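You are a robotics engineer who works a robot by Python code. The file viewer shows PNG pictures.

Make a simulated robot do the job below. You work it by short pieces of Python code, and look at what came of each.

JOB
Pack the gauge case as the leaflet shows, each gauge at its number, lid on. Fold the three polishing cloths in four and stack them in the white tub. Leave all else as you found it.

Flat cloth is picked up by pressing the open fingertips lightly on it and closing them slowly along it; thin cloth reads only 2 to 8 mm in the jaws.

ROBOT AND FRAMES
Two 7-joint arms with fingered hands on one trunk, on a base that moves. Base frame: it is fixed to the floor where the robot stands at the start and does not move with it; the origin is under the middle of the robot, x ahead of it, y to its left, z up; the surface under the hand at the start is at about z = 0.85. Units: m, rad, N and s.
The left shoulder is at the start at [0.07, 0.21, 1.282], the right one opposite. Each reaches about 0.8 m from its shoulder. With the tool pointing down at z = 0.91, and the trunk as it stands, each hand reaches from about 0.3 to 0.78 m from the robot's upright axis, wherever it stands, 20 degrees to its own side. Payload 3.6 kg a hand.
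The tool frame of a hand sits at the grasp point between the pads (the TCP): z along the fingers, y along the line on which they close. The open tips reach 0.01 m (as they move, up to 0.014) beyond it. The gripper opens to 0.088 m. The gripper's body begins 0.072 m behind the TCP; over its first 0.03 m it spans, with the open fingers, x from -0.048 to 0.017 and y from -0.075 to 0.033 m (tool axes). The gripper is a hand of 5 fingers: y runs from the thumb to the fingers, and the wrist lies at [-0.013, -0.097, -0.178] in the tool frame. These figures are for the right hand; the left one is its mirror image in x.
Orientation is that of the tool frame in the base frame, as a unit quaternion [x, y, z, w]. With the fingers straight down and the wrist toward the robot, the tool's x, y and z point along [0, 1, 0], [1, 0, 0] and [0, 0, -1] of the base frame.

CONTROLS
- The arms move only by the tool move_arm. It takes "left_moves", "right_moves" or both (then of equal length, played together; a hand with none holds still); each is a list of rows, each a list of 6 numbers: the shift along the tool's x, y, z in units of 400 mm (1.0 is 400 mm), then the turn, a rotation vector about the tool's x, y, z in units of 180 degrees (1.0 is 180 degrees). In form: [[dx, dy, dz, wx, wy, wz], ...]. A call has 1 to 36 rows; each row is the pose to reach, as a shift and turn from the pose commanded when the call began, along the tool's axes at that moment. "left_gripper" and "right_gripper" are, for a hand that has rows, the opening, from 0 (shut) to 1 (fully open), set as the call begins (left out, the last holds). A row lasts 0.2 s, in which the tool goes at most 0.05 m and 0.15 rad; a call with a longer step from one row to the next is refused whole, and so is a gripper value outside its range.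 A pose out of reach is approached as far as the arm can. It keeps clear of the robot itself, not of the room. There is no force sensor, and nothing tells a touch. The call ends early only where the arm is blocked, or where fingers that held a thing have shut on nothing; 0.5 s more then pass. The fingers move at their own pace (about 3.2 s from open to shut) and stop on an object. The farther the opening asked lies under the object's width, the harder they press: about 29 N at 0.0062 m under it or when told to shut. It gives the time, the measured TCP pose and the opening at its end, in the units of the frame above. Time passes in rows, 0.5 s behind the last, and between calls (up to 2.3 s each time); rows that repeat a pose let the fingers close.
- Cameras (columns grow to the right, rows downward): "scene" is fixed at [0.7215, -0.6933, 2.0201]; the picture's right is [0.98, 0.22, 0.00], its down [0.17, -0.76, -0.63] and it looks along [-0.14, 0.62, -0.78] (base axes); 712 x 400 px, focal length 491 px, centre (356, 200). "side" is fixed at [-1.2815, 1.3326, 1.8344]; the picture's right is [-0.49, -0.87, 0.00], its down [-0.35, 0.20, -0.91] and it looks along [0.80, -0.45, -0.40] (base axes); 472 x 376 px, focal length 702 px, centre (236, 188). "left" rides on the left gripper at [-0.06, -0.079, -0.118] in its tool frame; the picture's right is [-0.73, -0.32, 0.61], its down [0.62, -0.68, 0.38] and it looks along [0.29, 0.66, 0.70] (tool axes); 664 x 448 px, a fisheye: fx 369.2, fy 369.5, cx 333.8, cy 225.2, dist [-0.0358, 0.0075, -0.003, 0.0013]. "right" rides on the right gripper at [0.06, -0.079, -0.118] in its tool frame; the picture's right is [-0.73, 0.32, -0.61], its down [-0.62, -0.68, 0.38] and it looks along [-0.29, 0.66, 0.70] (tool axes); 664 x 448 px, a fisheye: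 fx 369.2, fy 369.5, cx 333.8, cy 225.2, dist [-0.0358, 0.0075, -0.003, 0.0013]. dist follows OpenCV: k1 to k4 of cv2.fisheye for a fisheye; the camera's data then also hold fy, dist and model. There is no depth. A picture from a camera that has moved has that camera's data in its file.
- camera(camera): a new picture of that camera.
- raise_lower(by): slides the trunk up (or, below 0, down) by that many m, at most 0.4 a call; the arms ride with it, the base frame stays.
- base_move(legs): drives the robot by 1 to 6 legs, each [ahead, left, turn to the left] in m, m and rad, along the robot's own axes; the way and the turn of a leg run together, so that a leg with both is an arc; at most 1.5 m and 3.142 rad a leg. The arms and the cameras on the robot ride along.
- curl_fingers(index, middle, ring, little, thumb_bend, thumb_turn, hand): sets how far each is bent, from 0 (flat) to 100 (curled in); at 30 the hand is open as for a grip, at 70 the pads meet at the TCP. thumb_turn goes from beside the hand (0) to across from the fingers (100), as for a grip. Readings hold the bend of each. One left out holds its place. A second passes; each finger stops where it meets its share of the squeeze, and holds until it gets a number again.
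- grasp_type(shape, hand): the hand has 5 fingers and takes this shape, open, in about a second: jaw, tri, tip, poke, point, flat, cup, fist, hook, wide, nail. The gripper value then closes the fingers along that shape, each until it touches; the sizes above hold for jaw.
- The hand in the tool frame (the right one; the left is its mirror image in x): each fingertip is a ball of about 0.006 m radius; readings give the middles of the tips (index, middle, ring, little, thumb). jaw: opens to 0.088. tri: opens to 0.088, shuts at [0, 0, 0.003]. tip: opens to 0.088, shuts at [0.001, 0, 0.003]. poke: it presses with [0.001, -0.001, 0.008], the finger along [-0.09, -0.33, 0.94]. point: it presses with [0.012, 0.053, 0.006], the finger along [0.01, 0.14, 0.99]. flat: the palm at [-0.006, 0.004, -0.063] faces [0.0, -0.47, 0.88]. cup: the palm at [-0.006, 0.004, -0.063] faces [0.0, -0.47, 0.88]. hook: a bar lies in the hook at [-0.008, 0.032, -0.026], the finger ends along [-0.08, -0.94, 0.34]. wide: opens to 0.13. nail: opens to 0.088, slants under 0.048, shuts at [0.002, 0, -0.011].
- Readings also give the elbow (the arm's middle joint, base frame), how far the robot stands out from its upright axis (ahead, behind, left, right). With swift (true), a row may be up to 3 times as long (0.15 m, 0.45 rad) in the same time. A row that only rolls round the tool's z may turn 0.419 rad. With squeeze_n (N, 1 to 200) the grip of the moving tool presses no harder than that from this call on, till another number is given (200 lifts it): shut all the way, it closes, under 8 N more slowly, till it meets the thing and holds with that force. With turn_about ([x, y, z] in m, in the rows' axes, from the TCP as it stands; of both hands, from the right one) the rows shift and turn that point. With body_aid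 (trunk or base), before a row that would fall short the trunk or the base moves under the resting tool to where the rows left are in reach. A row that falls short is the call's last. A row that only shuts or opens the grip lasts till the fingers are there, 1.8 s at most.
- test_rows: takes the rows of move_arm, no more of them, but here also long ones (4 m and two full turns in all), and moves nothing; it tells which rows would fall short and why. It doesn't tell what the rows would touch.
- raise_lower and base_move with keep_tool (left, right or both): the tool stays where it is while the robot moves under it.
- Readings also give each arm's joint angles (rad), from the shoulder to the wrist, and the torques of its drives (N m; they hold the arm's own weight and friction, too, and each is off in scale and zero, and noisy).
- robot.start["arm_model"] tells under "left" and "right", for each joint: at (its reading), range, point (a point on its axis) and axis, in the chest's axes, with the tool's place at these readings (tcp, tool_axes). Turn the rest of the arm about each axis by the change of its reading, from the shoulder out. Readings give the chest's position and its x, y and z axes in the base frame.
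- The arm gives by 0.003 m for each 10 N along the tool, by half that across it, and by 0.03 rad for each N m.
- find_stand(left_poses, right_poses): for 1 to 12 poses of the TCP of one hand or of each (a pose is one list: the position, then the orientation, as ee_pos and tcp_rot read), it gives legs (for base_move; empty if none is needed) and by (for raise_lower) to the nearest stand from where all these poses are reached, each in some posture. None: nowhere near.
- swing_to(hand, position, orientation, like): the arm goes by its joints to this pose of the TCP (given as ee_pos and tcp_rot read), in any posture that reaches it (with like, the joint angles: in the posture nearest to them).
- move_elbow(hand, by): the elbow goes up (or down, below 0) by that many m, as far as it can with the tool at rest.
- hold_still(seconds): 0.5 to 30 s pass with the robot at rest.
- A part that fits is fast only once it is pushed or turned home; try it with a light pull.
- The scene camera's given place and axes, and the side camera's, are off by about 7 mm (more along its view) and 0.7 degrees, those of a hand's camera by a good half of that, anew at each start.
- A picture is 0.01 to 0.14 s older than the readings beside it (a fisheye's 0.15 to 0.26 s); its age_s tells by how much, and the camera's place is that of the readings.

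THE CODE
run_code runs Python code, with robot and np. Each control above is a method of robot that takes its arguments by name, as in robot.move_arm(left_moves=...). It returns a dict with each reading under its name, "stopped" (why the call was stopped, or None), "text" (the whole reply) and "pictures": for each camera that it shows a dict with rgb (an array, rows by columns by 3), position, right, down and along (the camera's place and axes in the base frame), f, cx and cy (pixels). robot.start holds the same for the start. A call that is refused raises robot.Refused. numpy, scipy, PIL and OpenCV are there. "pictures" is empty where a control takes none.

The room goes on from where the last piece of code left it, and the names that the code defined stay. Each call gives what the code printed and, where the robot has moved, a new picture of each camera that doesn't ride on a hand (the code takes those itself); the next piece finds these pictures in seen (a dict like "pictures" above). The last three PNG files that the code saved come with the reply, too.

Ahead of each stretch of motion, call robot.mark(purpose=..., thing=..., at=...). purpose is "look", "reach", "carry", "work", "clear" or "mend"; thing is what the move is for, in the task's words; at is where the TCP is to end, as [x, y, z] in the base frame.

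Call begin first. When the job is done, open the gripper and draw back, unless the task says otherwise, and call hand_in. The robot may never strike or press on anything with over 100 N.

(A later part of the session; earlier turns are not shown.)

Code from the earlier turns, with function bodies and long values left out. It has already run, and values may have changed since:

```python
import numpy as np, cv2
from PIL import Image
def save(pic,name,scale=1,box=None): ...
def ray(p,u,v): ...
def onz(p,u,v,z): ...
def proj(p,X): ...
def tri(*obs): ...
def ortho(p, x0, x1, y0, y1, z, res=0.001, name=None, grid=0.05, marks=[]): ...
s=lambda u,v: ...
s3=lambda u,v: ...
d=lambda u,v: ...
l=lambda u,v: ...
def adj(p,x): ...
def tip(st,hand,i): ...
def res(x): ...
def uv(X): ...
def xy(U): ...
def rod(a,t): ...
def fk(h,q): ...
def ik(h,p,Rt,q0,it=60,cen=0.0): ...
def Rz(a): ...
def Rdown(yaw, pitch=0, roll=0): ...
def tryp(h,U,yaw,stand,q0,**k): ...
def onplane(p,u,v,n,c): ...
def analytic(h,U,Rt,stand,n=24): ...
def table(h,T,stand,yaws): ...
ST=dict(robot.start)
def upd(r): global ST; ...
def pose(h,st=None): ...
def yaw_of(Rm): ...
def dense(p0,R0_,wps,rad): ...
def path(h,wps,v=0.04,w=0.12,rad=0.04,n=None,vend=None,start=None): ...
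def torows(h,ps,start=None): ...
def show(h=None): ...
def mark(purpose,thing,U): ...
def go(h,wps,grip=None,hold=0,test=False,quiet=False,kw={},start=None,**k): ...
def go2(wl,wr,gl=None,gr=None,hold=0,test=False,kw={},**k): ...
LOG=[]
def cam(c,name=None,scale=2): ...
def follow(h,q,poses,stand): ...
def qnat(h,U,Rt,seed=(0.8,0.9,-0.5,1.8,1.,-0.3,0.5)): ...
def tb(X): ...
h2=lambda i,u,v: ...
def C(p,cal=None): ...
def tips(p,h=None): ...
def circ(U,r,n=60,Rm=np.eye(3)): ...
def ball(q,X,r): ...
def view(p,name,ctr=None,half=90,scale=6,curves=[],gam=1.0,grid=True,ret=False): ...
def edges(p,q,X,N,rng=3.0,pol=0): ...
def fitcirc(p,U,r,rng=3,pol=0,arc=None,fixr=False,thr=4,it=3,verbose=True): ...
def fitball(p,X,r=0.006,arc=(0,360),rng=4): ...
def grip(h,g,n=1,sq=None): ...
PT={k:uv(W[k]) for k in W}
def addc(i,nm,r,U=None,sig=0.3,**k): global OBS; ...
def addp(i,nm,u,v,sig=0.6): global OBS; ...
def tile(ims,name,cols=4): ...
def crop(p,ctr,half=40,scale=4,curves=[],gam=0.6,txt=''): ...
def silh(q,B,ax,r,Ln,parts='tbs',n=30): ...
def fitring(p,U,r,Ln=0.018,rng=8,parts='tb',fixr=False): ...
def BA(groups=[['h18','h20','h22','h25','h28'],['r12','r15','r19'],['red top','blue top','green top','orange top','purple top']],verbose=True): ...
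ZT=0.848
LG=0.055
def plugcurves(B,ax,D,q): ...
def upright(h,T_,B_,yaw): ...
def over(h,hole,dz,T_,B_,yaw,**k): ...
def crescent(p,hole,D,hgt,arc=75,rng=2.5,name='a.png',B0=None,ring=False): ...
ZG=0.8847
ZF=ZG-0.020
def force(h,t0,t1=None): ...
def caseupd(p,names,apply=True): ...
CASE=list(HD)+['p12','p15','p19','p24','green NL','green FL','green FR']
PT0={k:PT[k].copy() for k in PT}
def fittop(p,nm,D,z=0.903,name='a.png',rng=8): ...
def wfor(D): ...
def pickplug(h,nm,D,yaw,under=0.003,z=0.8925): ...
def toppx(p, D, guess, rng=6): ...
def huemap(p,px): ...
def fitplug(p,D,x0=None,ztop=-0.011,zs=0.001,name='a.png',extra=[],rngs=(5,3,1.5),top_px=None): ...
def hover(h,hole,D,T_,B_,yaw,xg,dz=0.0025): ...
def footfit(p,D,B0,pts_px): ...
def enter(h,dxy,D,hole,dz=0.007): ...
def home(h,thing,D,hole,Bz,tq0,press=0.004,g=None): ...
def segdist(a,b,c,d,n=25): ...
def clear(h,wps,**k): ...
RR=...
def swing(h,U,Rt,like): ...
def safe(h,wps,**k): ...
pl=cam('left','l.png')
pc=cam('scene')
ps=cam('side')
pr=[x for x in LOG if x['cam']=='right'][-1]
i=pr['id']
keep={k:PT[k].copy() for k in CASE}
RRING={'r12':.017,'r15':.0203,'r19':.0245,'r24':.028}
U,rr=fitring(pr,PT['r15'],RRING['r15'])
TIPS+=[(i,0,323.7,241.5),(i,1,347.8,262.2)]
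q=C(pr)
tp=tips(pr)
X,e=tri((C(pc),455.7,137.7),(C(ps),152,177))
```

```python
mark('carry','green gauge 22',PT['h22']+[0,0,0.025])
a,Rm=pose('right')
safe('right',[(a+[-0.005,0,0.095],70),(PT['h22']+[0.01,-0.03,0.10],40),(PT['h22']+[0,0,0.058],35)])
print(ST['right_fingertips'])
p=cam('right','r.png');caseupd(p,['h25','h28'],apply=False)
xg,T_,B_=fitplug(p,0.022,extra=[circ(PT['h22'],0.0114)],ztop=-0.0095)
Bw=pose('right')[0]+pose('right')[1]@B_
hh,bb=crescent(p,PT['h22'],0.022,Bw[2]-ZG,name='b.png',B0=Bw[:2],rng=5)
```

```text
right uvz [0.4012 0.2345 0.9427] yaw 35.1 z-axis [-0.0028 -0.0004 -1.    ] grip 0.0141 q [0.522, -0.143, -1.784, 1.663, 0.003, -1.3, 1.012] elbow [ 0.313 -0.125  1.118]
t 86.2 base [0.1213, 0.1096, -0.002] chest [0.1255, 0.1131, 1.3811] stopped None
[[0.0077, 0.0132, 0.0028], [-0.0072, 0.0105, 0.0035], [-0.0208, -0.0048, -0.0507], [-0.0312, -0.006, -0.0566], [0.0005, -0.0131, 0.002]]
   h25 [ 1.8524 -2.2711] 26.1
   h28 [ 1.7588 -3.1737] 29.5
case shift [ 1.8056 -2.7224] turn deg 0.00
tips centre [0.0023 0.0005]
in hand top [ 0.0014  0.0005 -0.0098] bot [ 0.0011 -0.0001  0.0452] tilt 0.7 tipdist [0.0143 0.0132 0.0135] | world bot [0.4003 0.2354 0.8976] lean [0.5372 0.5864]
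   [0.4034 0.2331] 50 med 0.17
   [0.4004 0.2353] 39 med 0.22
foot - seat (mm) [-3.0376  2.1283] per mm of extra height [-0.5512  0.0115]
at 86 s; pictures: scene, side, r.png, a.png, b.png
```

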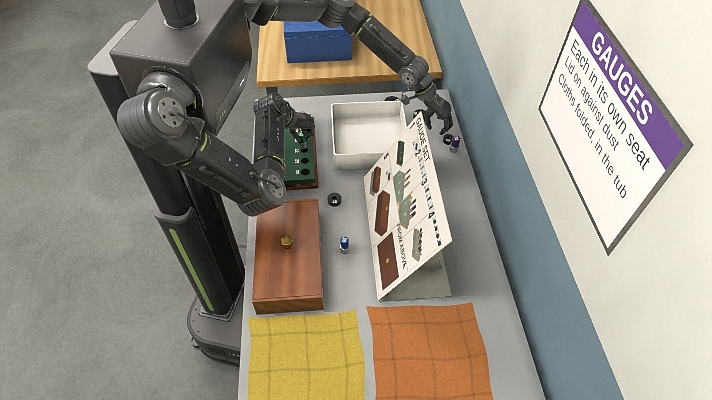

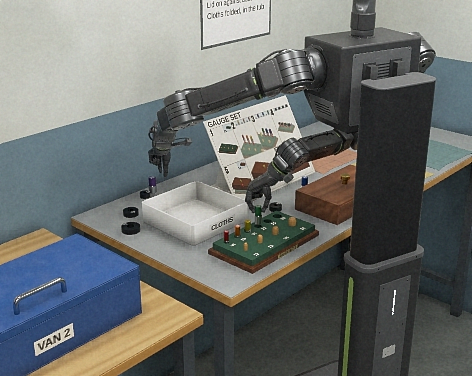

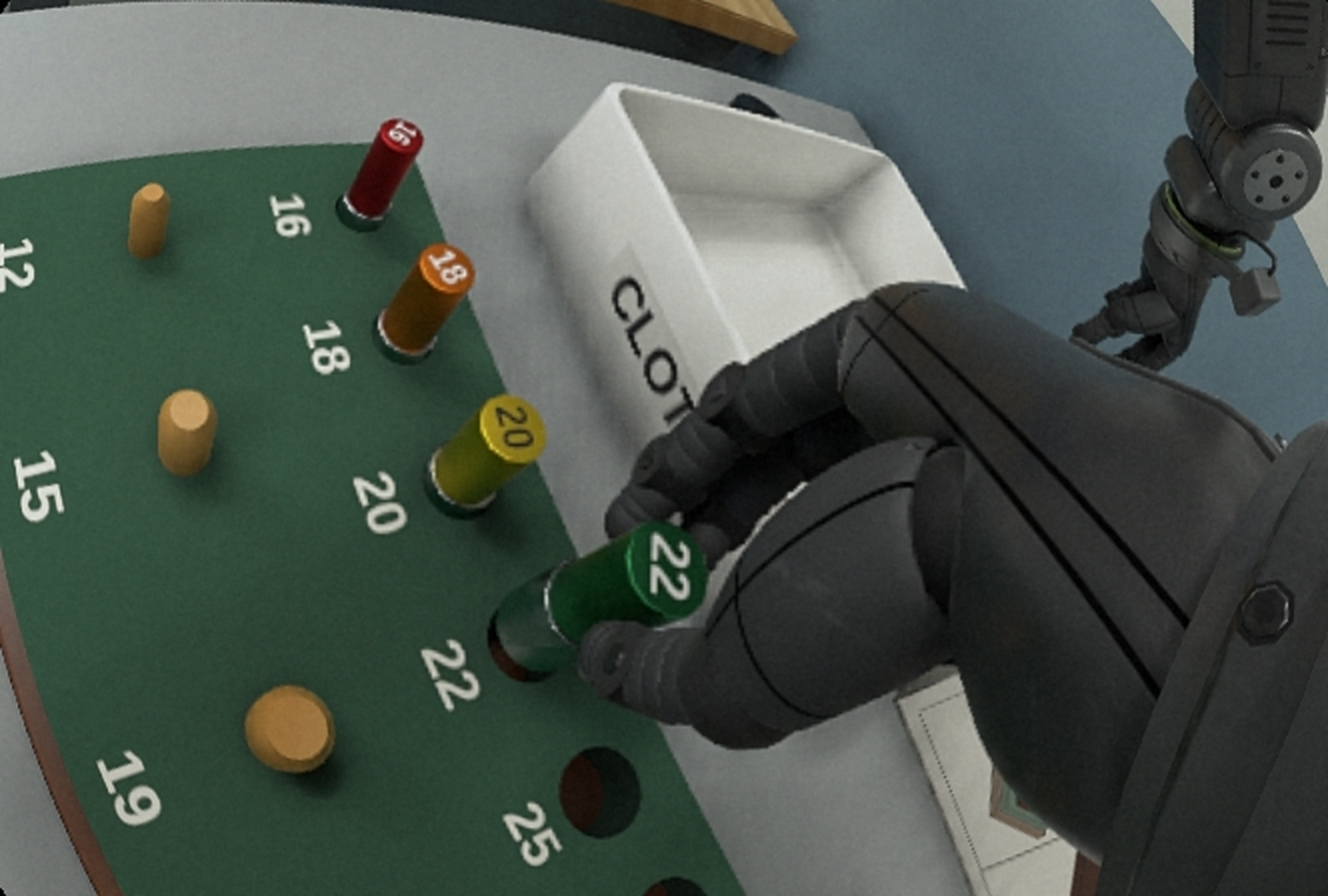

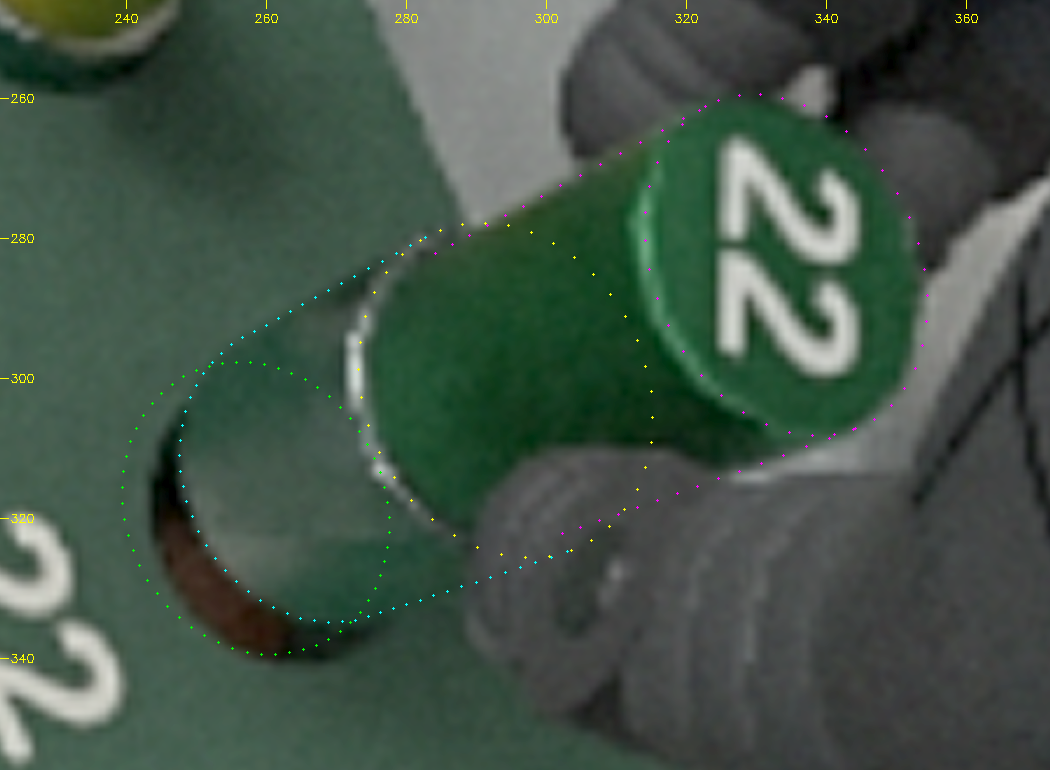

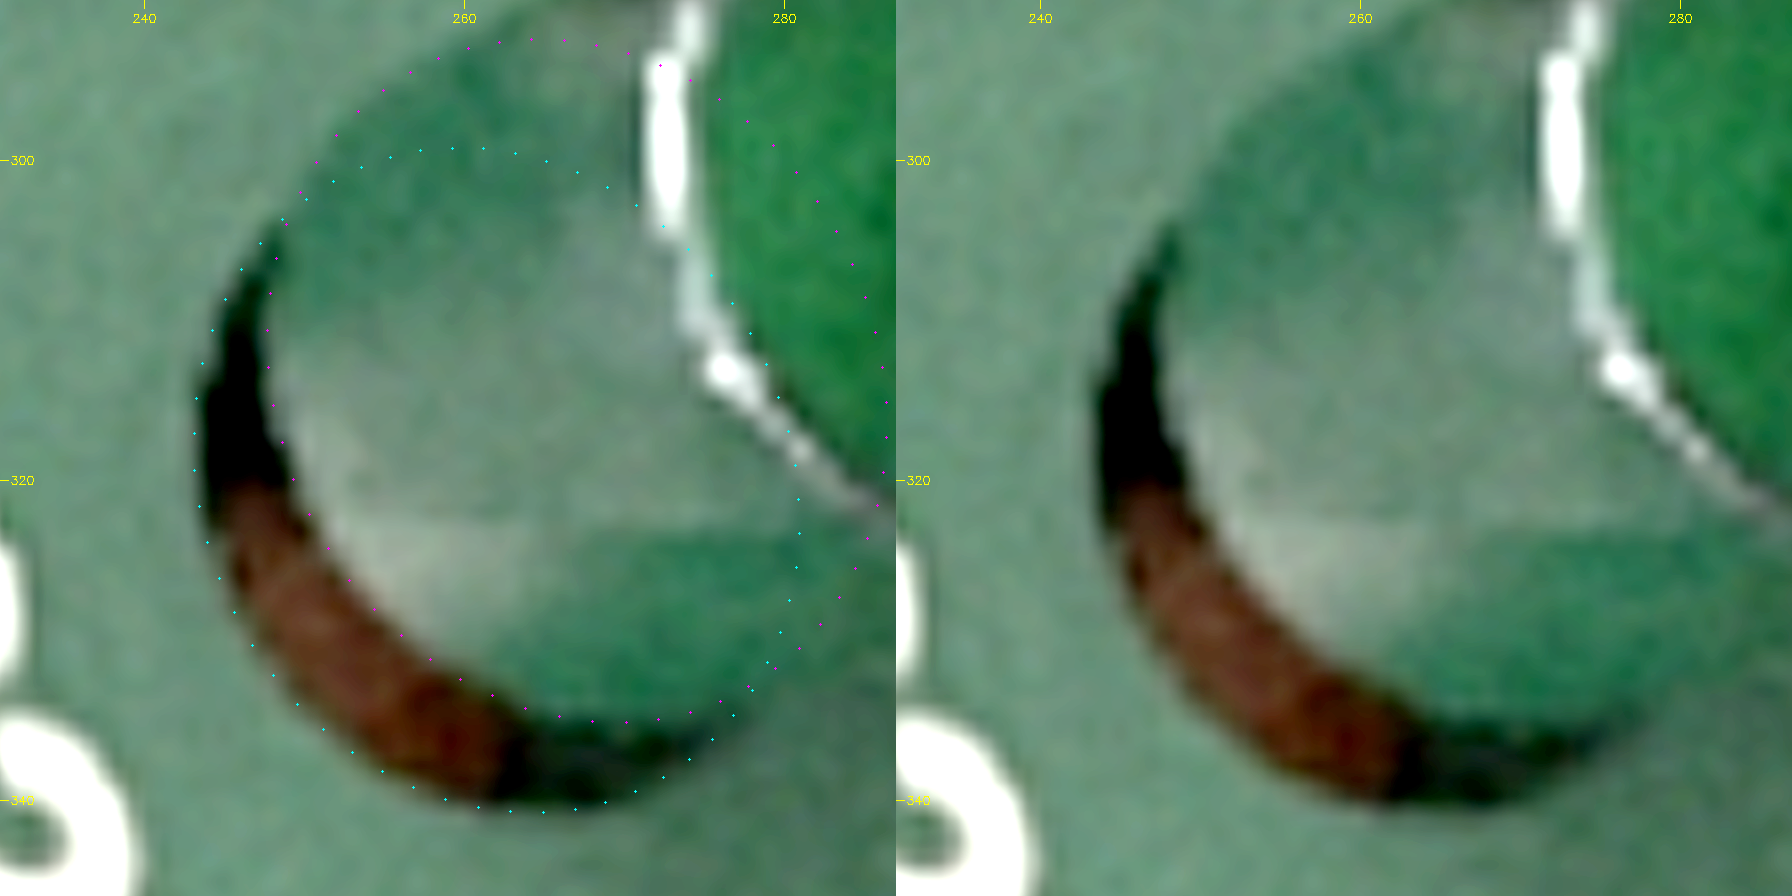

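```python
p_old=p;p=cam('right')
print(p['age_s'],p_old['age_s'],p['position']-p_old['position'])
caseupd(p,['h25','h28'],apply=False)
hh,bb=crescent(p,hh,0.022,Bw[2]-ZG,name='b.png',B0=Bw[:2],rng=3)
ims=[]
for nm,D_ in(('h16',.016),('h18',.018),('h20',.02)):
    PT['tmp']=np.r_[PT[nm][:2],ZF+LG];fittop(p,'tmp',D_,z=ZF+LG,name='c.png',rng=8);print(nm,PT[nm])
    ims.append(np.array(Image.open('c.png'))[::2,::2])
tile(ims,'c.png',3)
```

```text
0.226 0.226 [0. 0. 0.]
   h25 [ 1.8313 -2.2786] 26.1
   h28 [ 1.5774 -3.3597] 29.9
case shift [ 1.7043 -2.8191] turn deg 0.00
   [0.4034 0.2331] 50 med 0.17
   [0.4003 0.2353] 39 med 0.14
foot - seat (mm) [-3.0743  2.1506] per mm of extra height [-0.5607  0.0199]
tmp [0.4016 0.3733] moved [2.7649 0.3817] 60 med 0.22 mean -0.07
h16 [0.3989 0.3729 0.8846]
tmp [0.4015 0.3263] moved [ 1.6603 -0.5266] 60 med 0.24 mean -0.23
h18 [0.3998 0.3268 0.8846]
tmp [0.4029 0.2804] moved [ 2.0692 -0.1859] 59 med 0.33 mean -0.21
h20 [0.4008 0.2806 0.8847]
at 86 s; pictures: b.png, c.png
```

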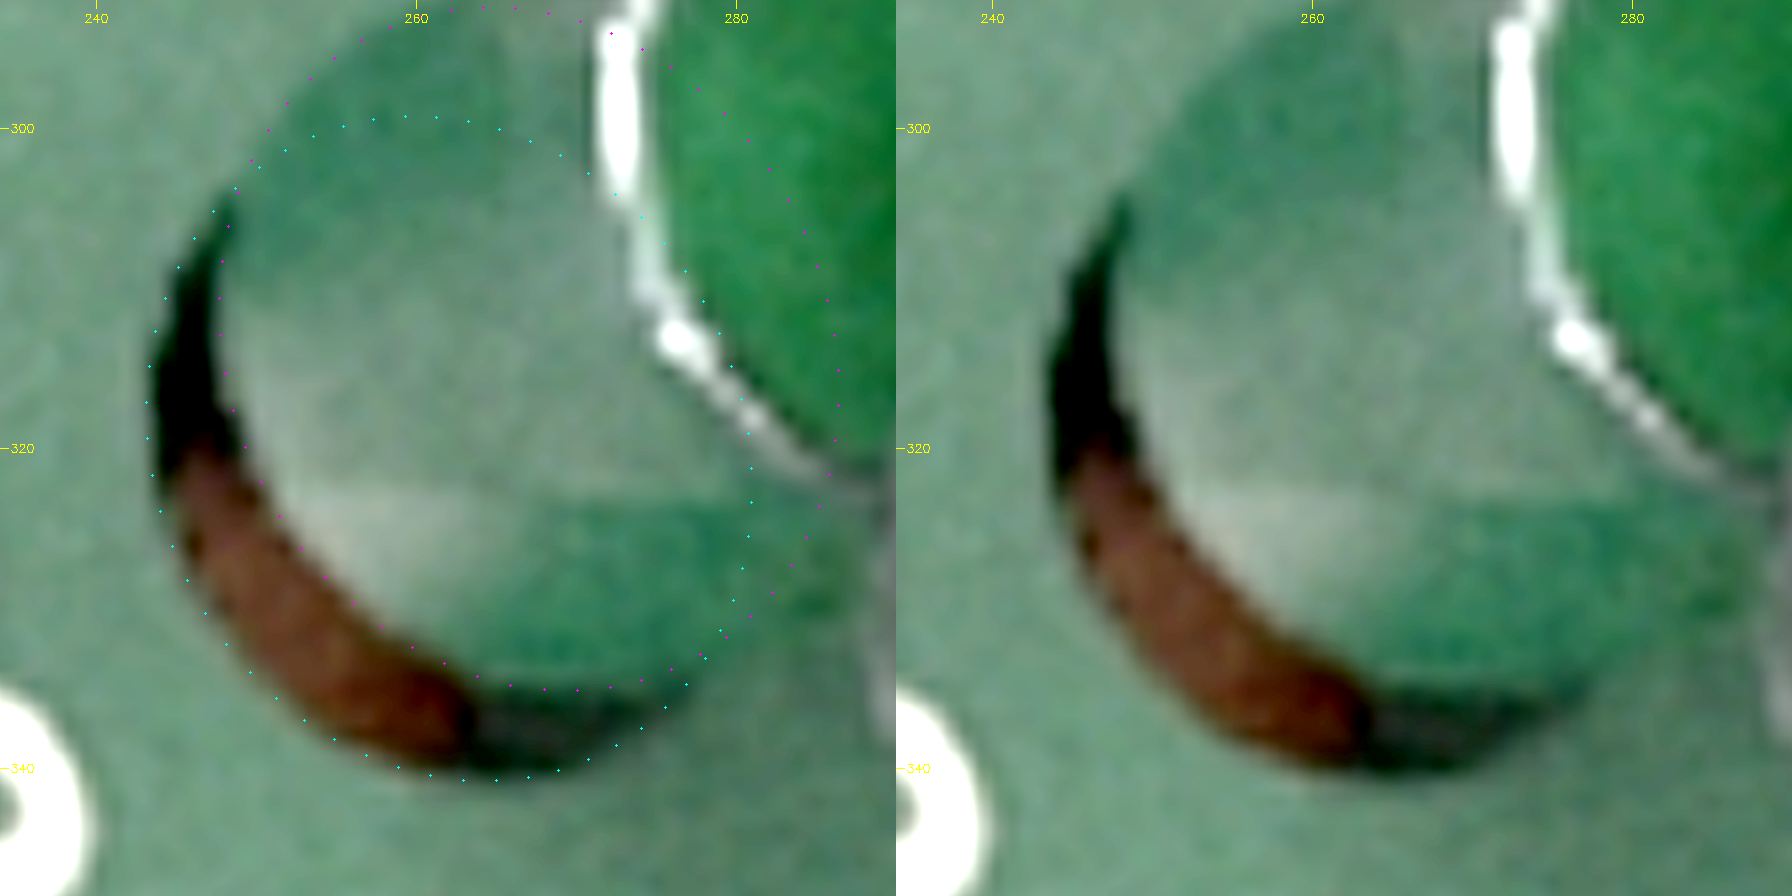

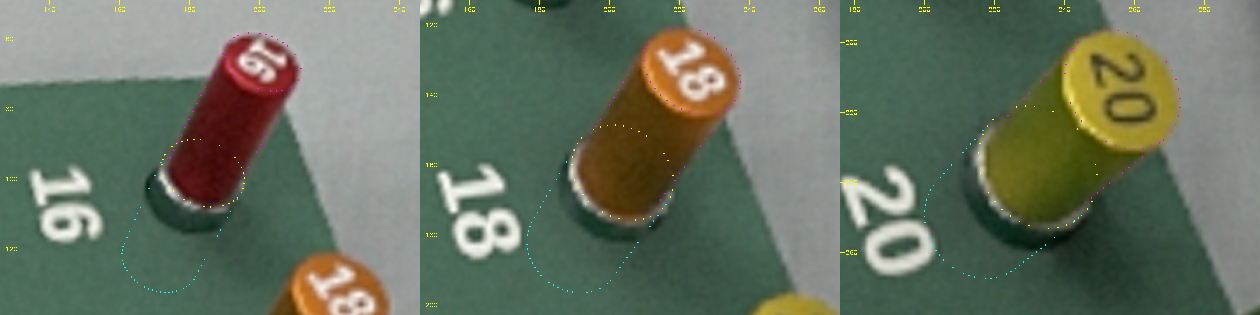

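```python
hh,bb,T_,B_=hover('right',hh,0.022,T_,B_,35,xg,dz=0.0045)
```

```text
right uvz [0.4045 0.2322 0.934 ] yaw 35.1 z-axis [ 0.0059  0.0081 -1.    ] grip 0.0159 q [0.463, -0.12, -1.74, 1.644, -0.047, -1.262, 0.958] elbow [ 0.298 -0.128  1.11 ]
t 87.4 base [0.1213, 0.1096, -0.002] chest [0.1256, 0.1132, 1.3812] stopped None
in hand top [ 0.0023 -0.     -0.01  ] bot [ 0.0021 -0.001   0.045 ] tilt 1.0 tipdist [0.0151 0.0149 0.0158] | world bot [0.4027 0.2338 0.889 ] lean [0.373  0.2588]
   [0.4037 0.2334] 50 med 0.20
   [0.4027 0.2336] 45 med 0.15
foot - seat (mm) [-1.0251  0.2262] per mm of extra height [-0.5789  0.0018]
at 87 s; pictures: scene, side, a.png, b.png
```

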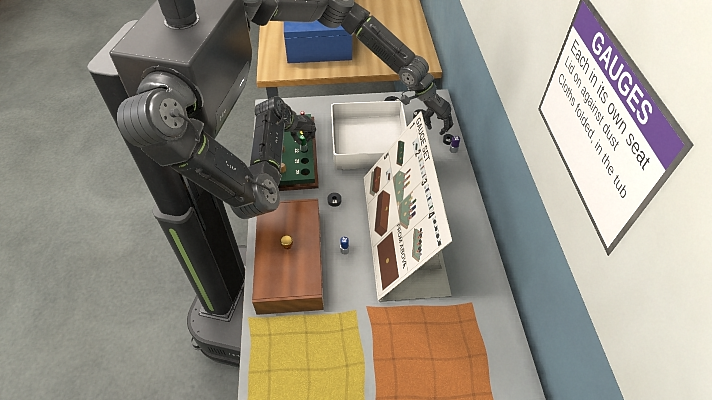

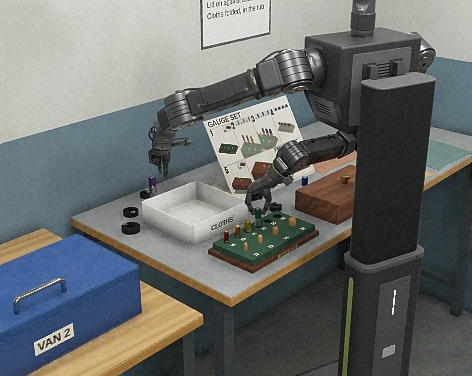

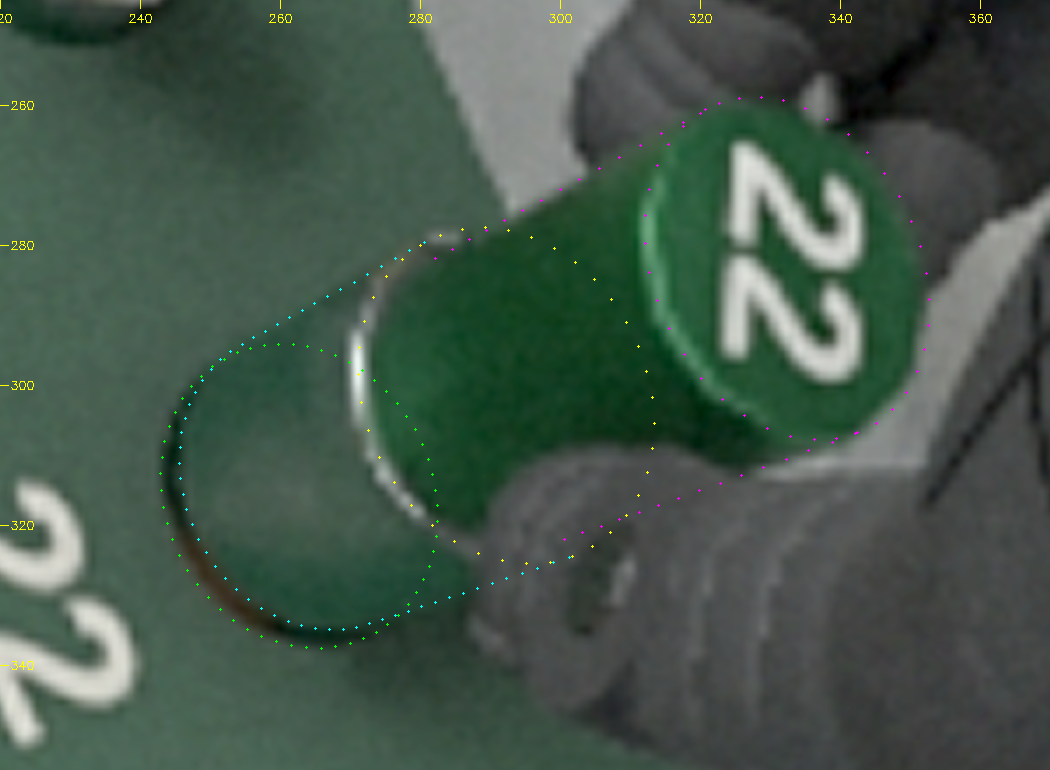

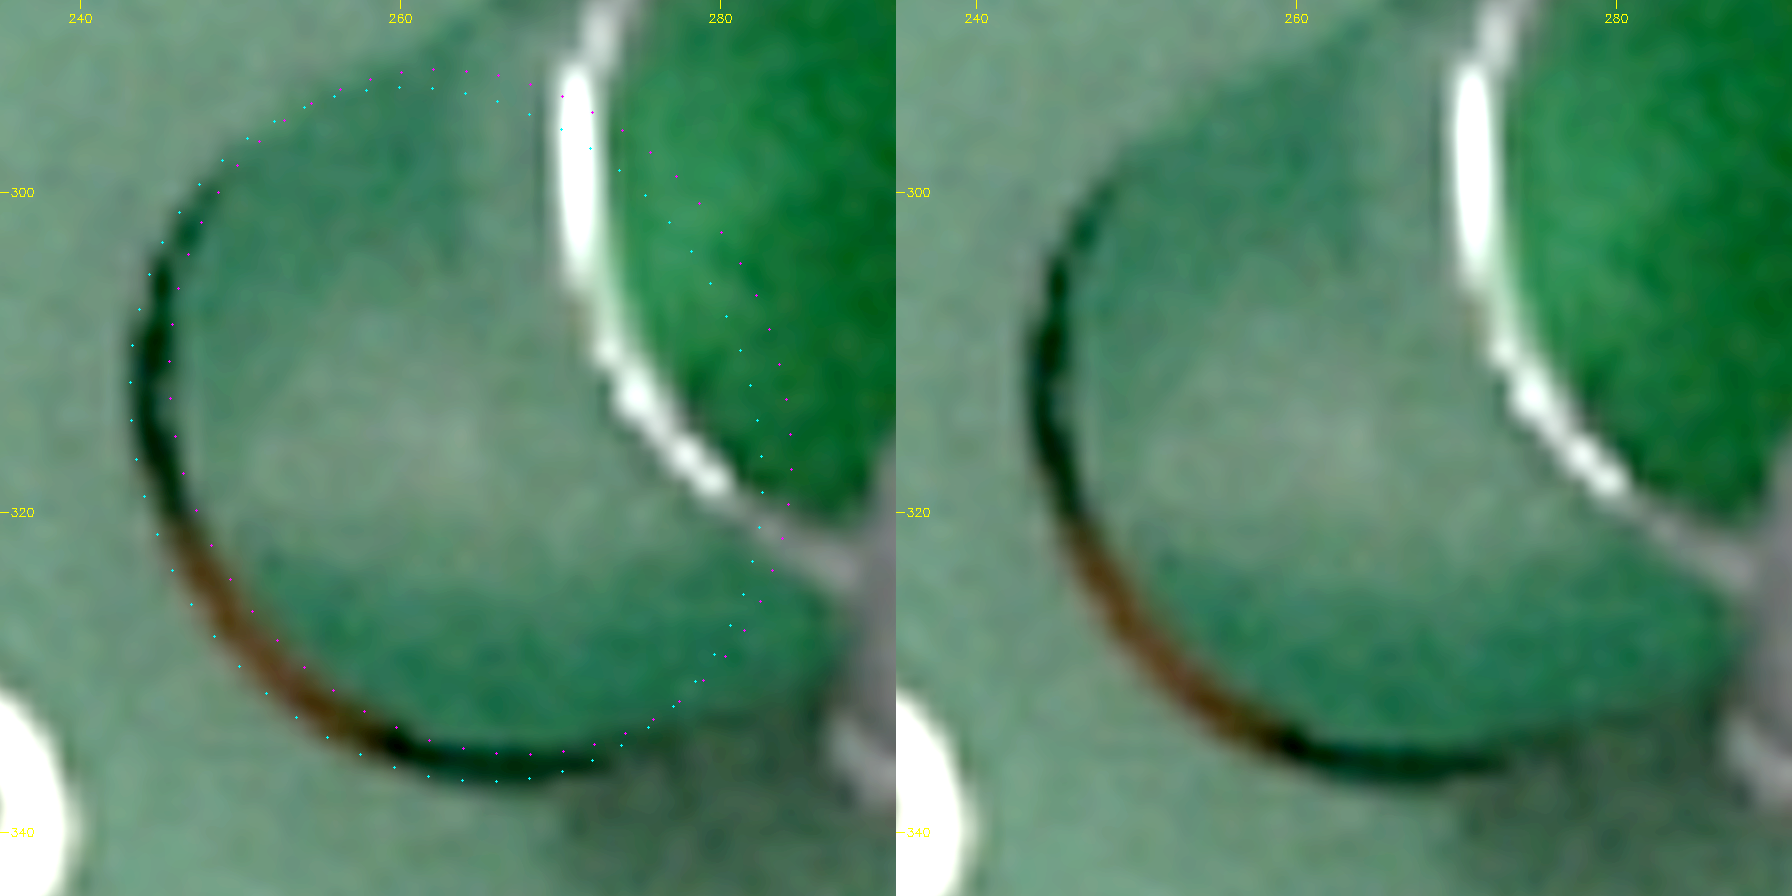

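```python
def enter(h,dxy,D,hole,dz=0.007):
    a,Rm=pose(h);tq=ST[h+'_joint torques'];p0=LOG[-1]
    dxy=np.r_[dxy,0]
    ps=[(a+dxy,Rm)]+[(a+dxy-[0,0,z],Rm) for z in np.linspace(0,dz,5)[1:]]
    r=upd(robot.move_arm(**{h+'_moves':torows(h,ps)}))
    b=pose(h)[0];print('lag mm',(b-ps[-1][0])*1000,'F',force(h,tq),[ST[h+'_fingertips'][i] for i in(0,1,4)],r['stopped'])
    p=cam(h)
    c=proj(C(p0),a)+[8 if h=='left' else -8,0]
    tile([crop(p0,c,(75,50),6,[circ(hole,D/2+0.0004)],0.6),crop(p,c,(75,50),6,[circ(hole,D/2+0.0004)],0.6)],'a.png',1)
    return ps[-1],tq
cmd,tq0=enter('right',[0.0007,-0.0002],0.022,hh,dz=0.009)
```

```text
lag mm [-0.1104 -0.6077  0.3   ] F [-1.2963  0.1729  1.2626] [[0.008, 0.0128, 0.0026], [-0.0063, 0.0112, 0.003], [0.0, -0.0143, 0.0023]] None
at 89 s; pictures: scene, side, a.png
```

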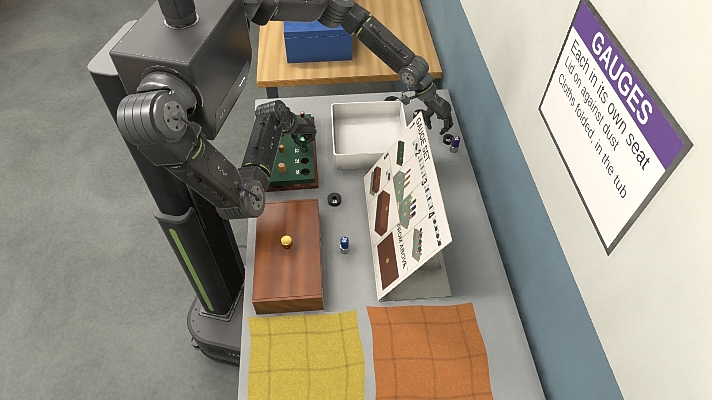

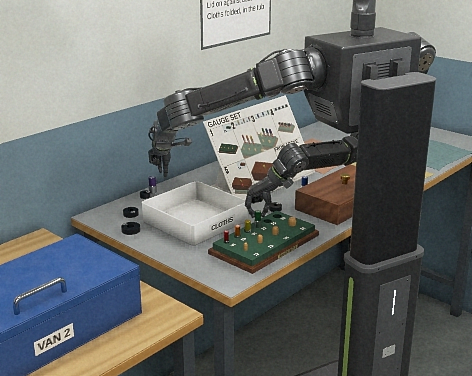

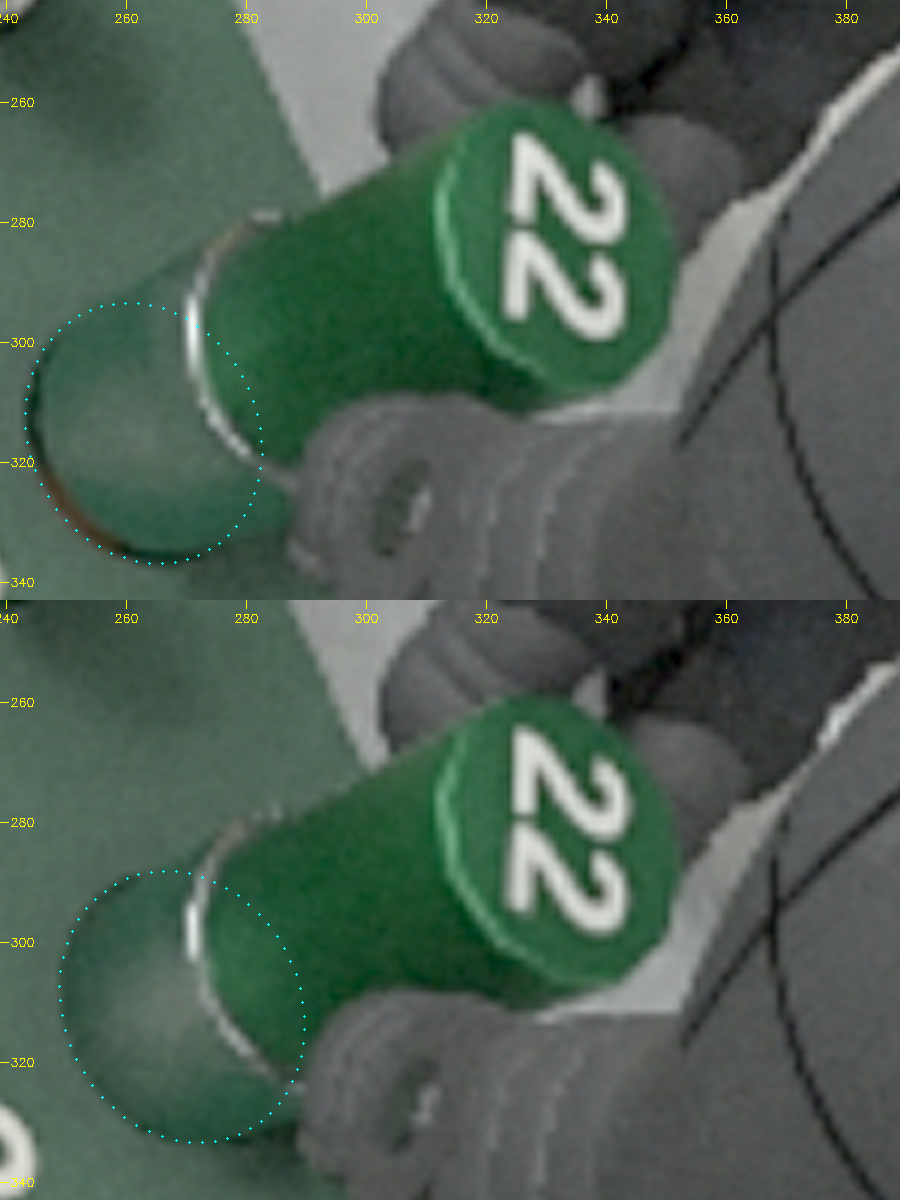

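```python
home('right','green gauge 22',0.022,hh,0.045,tq0,press=0.003);show('right')
Image.open('a.png').save('c.png')
mark('reach','blue gauge 25',(0.509,-0.127,0.893))
a,Rm=pose('right')
safe('right',[(a+[0,0,0.065],Rm),((0.50,-0.09,0.985),55),((0.508,-0.128,0.935),60)],grip=0.45)
p=cam('right');fittop(p,'blue top',0.025,name='b.png',rng=5)
```

```text
lag mm [0.388  0.9271 2.    ] F [-1.2901  2.2495 -3.5284]
t 92.5 grip 0.0312 tips [[0.0087, 0.0213, 0.0033], [-0.0073, 0.0221, 0.0037], [-0.0004, -0.0233, 0.002]] stopped None [0.4049 0.2319 0.9067]
right uvz [0.4049 0.2319 0.9067] yaw 35.1 z-axis [ 0.0059  0.0081 -1.    ] grip 0.0312 q [0.26, -0.101, -1.585, 1.555, -0.178, -1.152, 0.773] elbow [ 0.247 -0.117  1.089]
t 92.5 base [0.1213, 0.1096, -0.002] chest [0.1253, 0.113, 1.3814] stopped None
right uvz [ 0.5072 -0.129   0.9342] yaw 59.8 z-axis [-0.001   0.0026 -1.    ] grip 0.0378 q [0.742, 0.798, -1.405, 1.801, 1.182, -0.677, -0.454] elbow [ 0.251 -0.39   1.212]
t 95.9 base [0.1213, 0.1096, -0.002] chest [0.1261, 0.1112, 1.3817] stopped None
blue top [ 0.5099 -0.1273] moved [ 1.2417 -0.1733] 59 med 0.16 mean -0.01
at 96 s; pictures: scene, side, a.png, c.png, b.png
```

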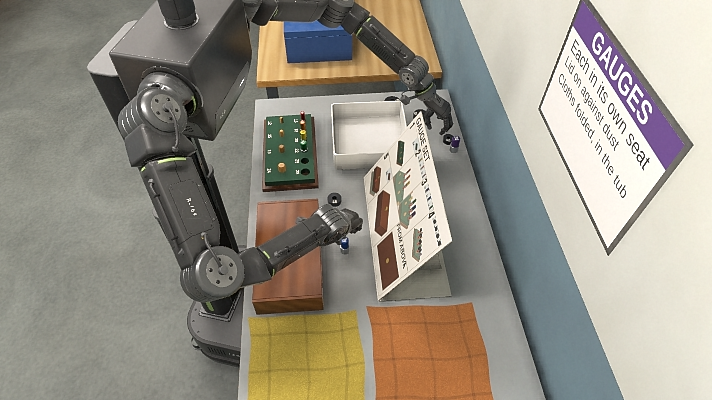

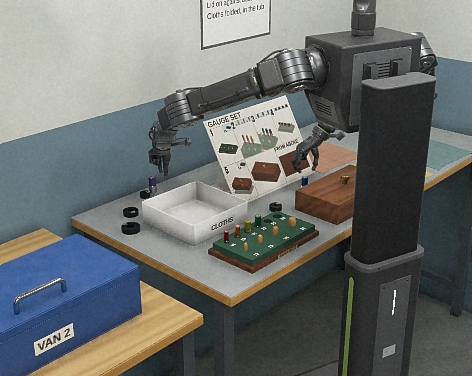

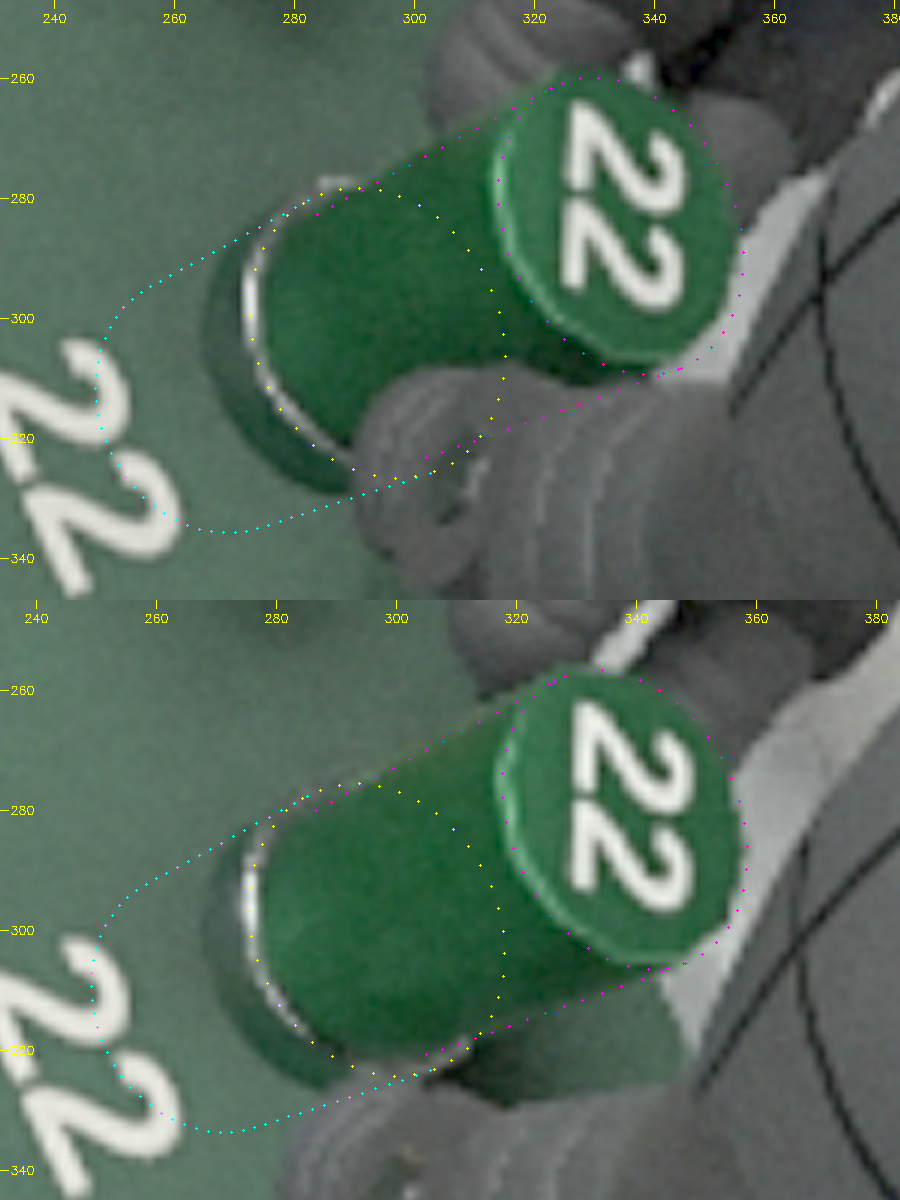

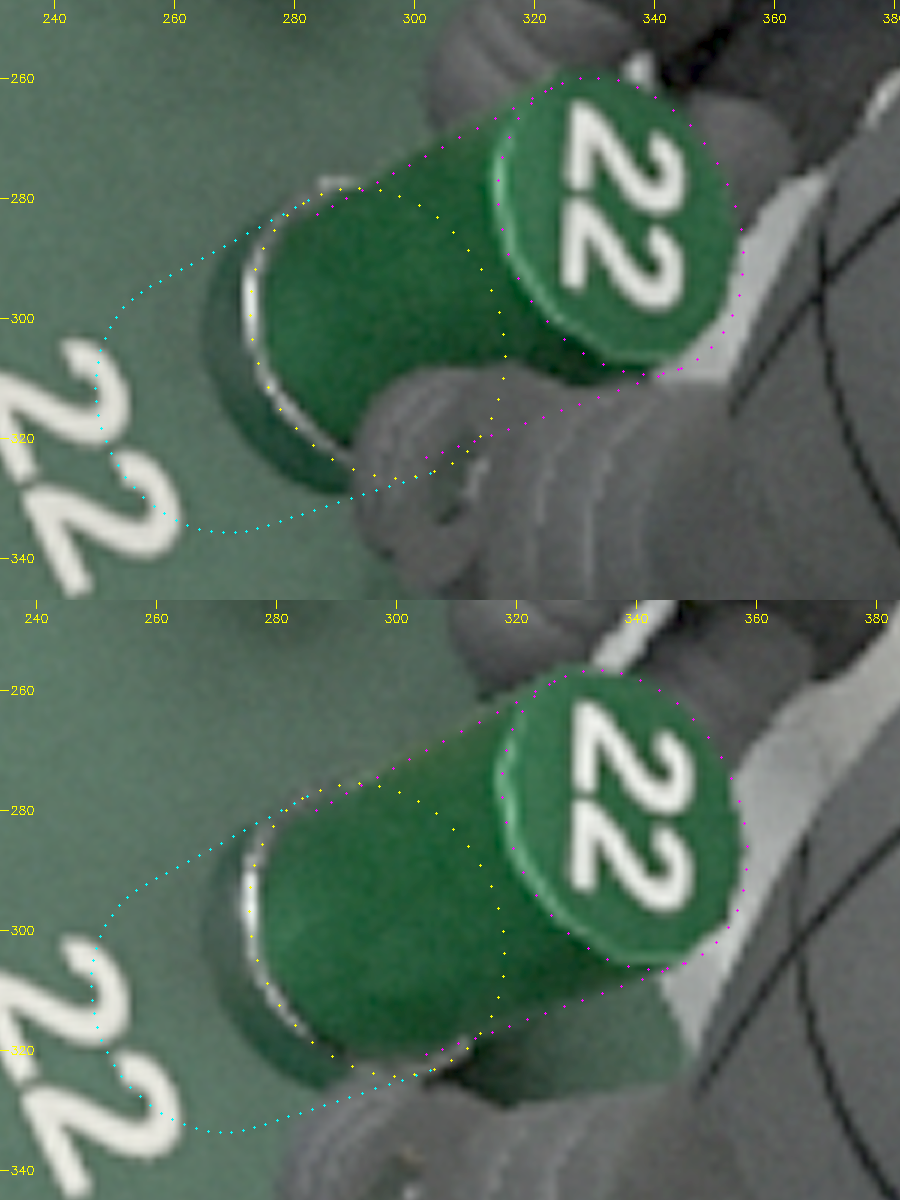

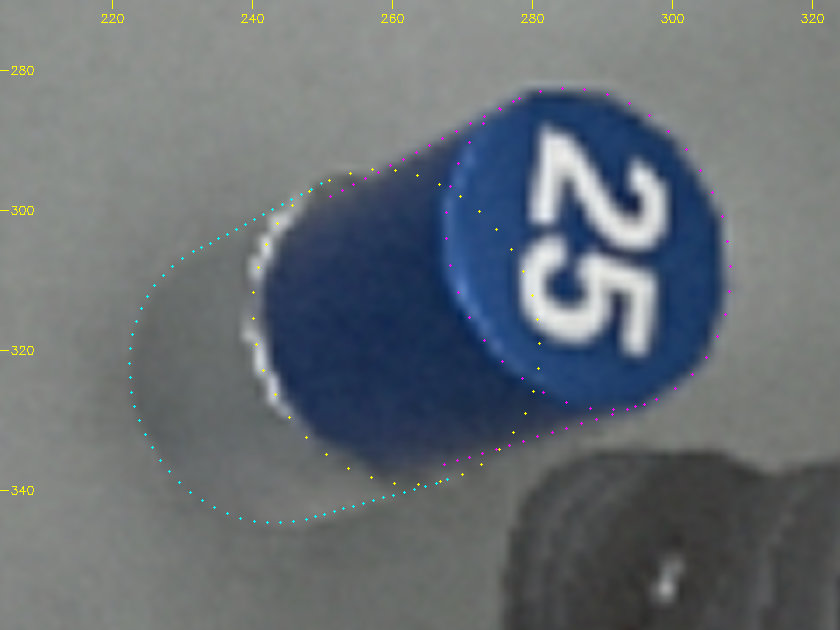

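```python
zg=pickplug('right','blue top',0.025,60,under=0.0048)
Image.open('a.png').save('c.png')
assert ST['right_grip_width']>0.012
H=np.array([0.4046,0.1868,ZG])
mark('carry','blue gauge 25',H+[0,0,0.025])
a,Rm=pose('right')
safe('right',[(a+[-0.003,0,0.095],60),(H+[0.01,-0.03,0.10],40),(H+[0,0,0.056],35)])
p=cam('right');caseupd(p,['h28'],apply=False)
xg,T_,B_=fitplug(p,0.025,extra=[circ(H,0.0129)],ztop=-0.0098)
Bw=pose('right')[0]+pose('right')[1]@B_
hh,bb=crescent(p,H,0.025,Bw[2]-ZG,name='b.png',B0=Bw[:2],rng=3)
```

```text
right uvz [ 0.5097 -0.1277  0.8922] yaw 60.3 z-axis [ 0.0034  0.0029 -1.    ] grip 0.0378 q [0.696, 0.733, -1.428, 1.656, 1.218, -0.602, -0.571] elbow [ 0.255 -0.375  1.195]
t 96.9 base [0.1213, 0.1096, -0.002] chest [0.1262, 0.1112, 1.3817] stopped None
t 98.6 grip 0.0174 tips [[0.0086, 0.0135, 0.0038], [-0.0081, 0.0143, 0.0027], [0.0001, -0.0149, 0.0027]] stopped None [ 0.5098 -0.1277  0.892 ]
right uvz [0.4051 0.1874 0.9405] yaw 35.0 z-axis [-0.0021  0.004  -1.    ] grip 0.0168 q [0.304, 0.028, -1.553, 1.803, -0.108, -1.274, 0.73] elbow [ 0.249 -0.16   1.088]
t 101.6 base [0.1213, 0.1096, -0.002] chest [0.1255, 0.1127, 1.3812] stopped None
   h28 [ 1.6592 -1.9007] 29.0
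case shift [ 1.6592 -1.9007] turn deg 0.00
tips centre [-0.      0.0001]
in hand top [-0.0009  0.0007 -0.0109] bot [ 0.0031 -0.0022  0.0439] tilt 5.2 tipdist [0.016  0.0161 0.0158] | world bot [0.4014 0.1889 0.8966] lean [ 4.9719 -1.9281]
   [0.4044 0.1873] 50 med 0.10
   [0.4019 0.1886] 42 med 0.16
foot - seat (mm) [-2.555   1.3145] per mm of extra height [-0.5512  0.0161]
at 102 s; pictures: scene, side, c.png, a.png, b.png
```

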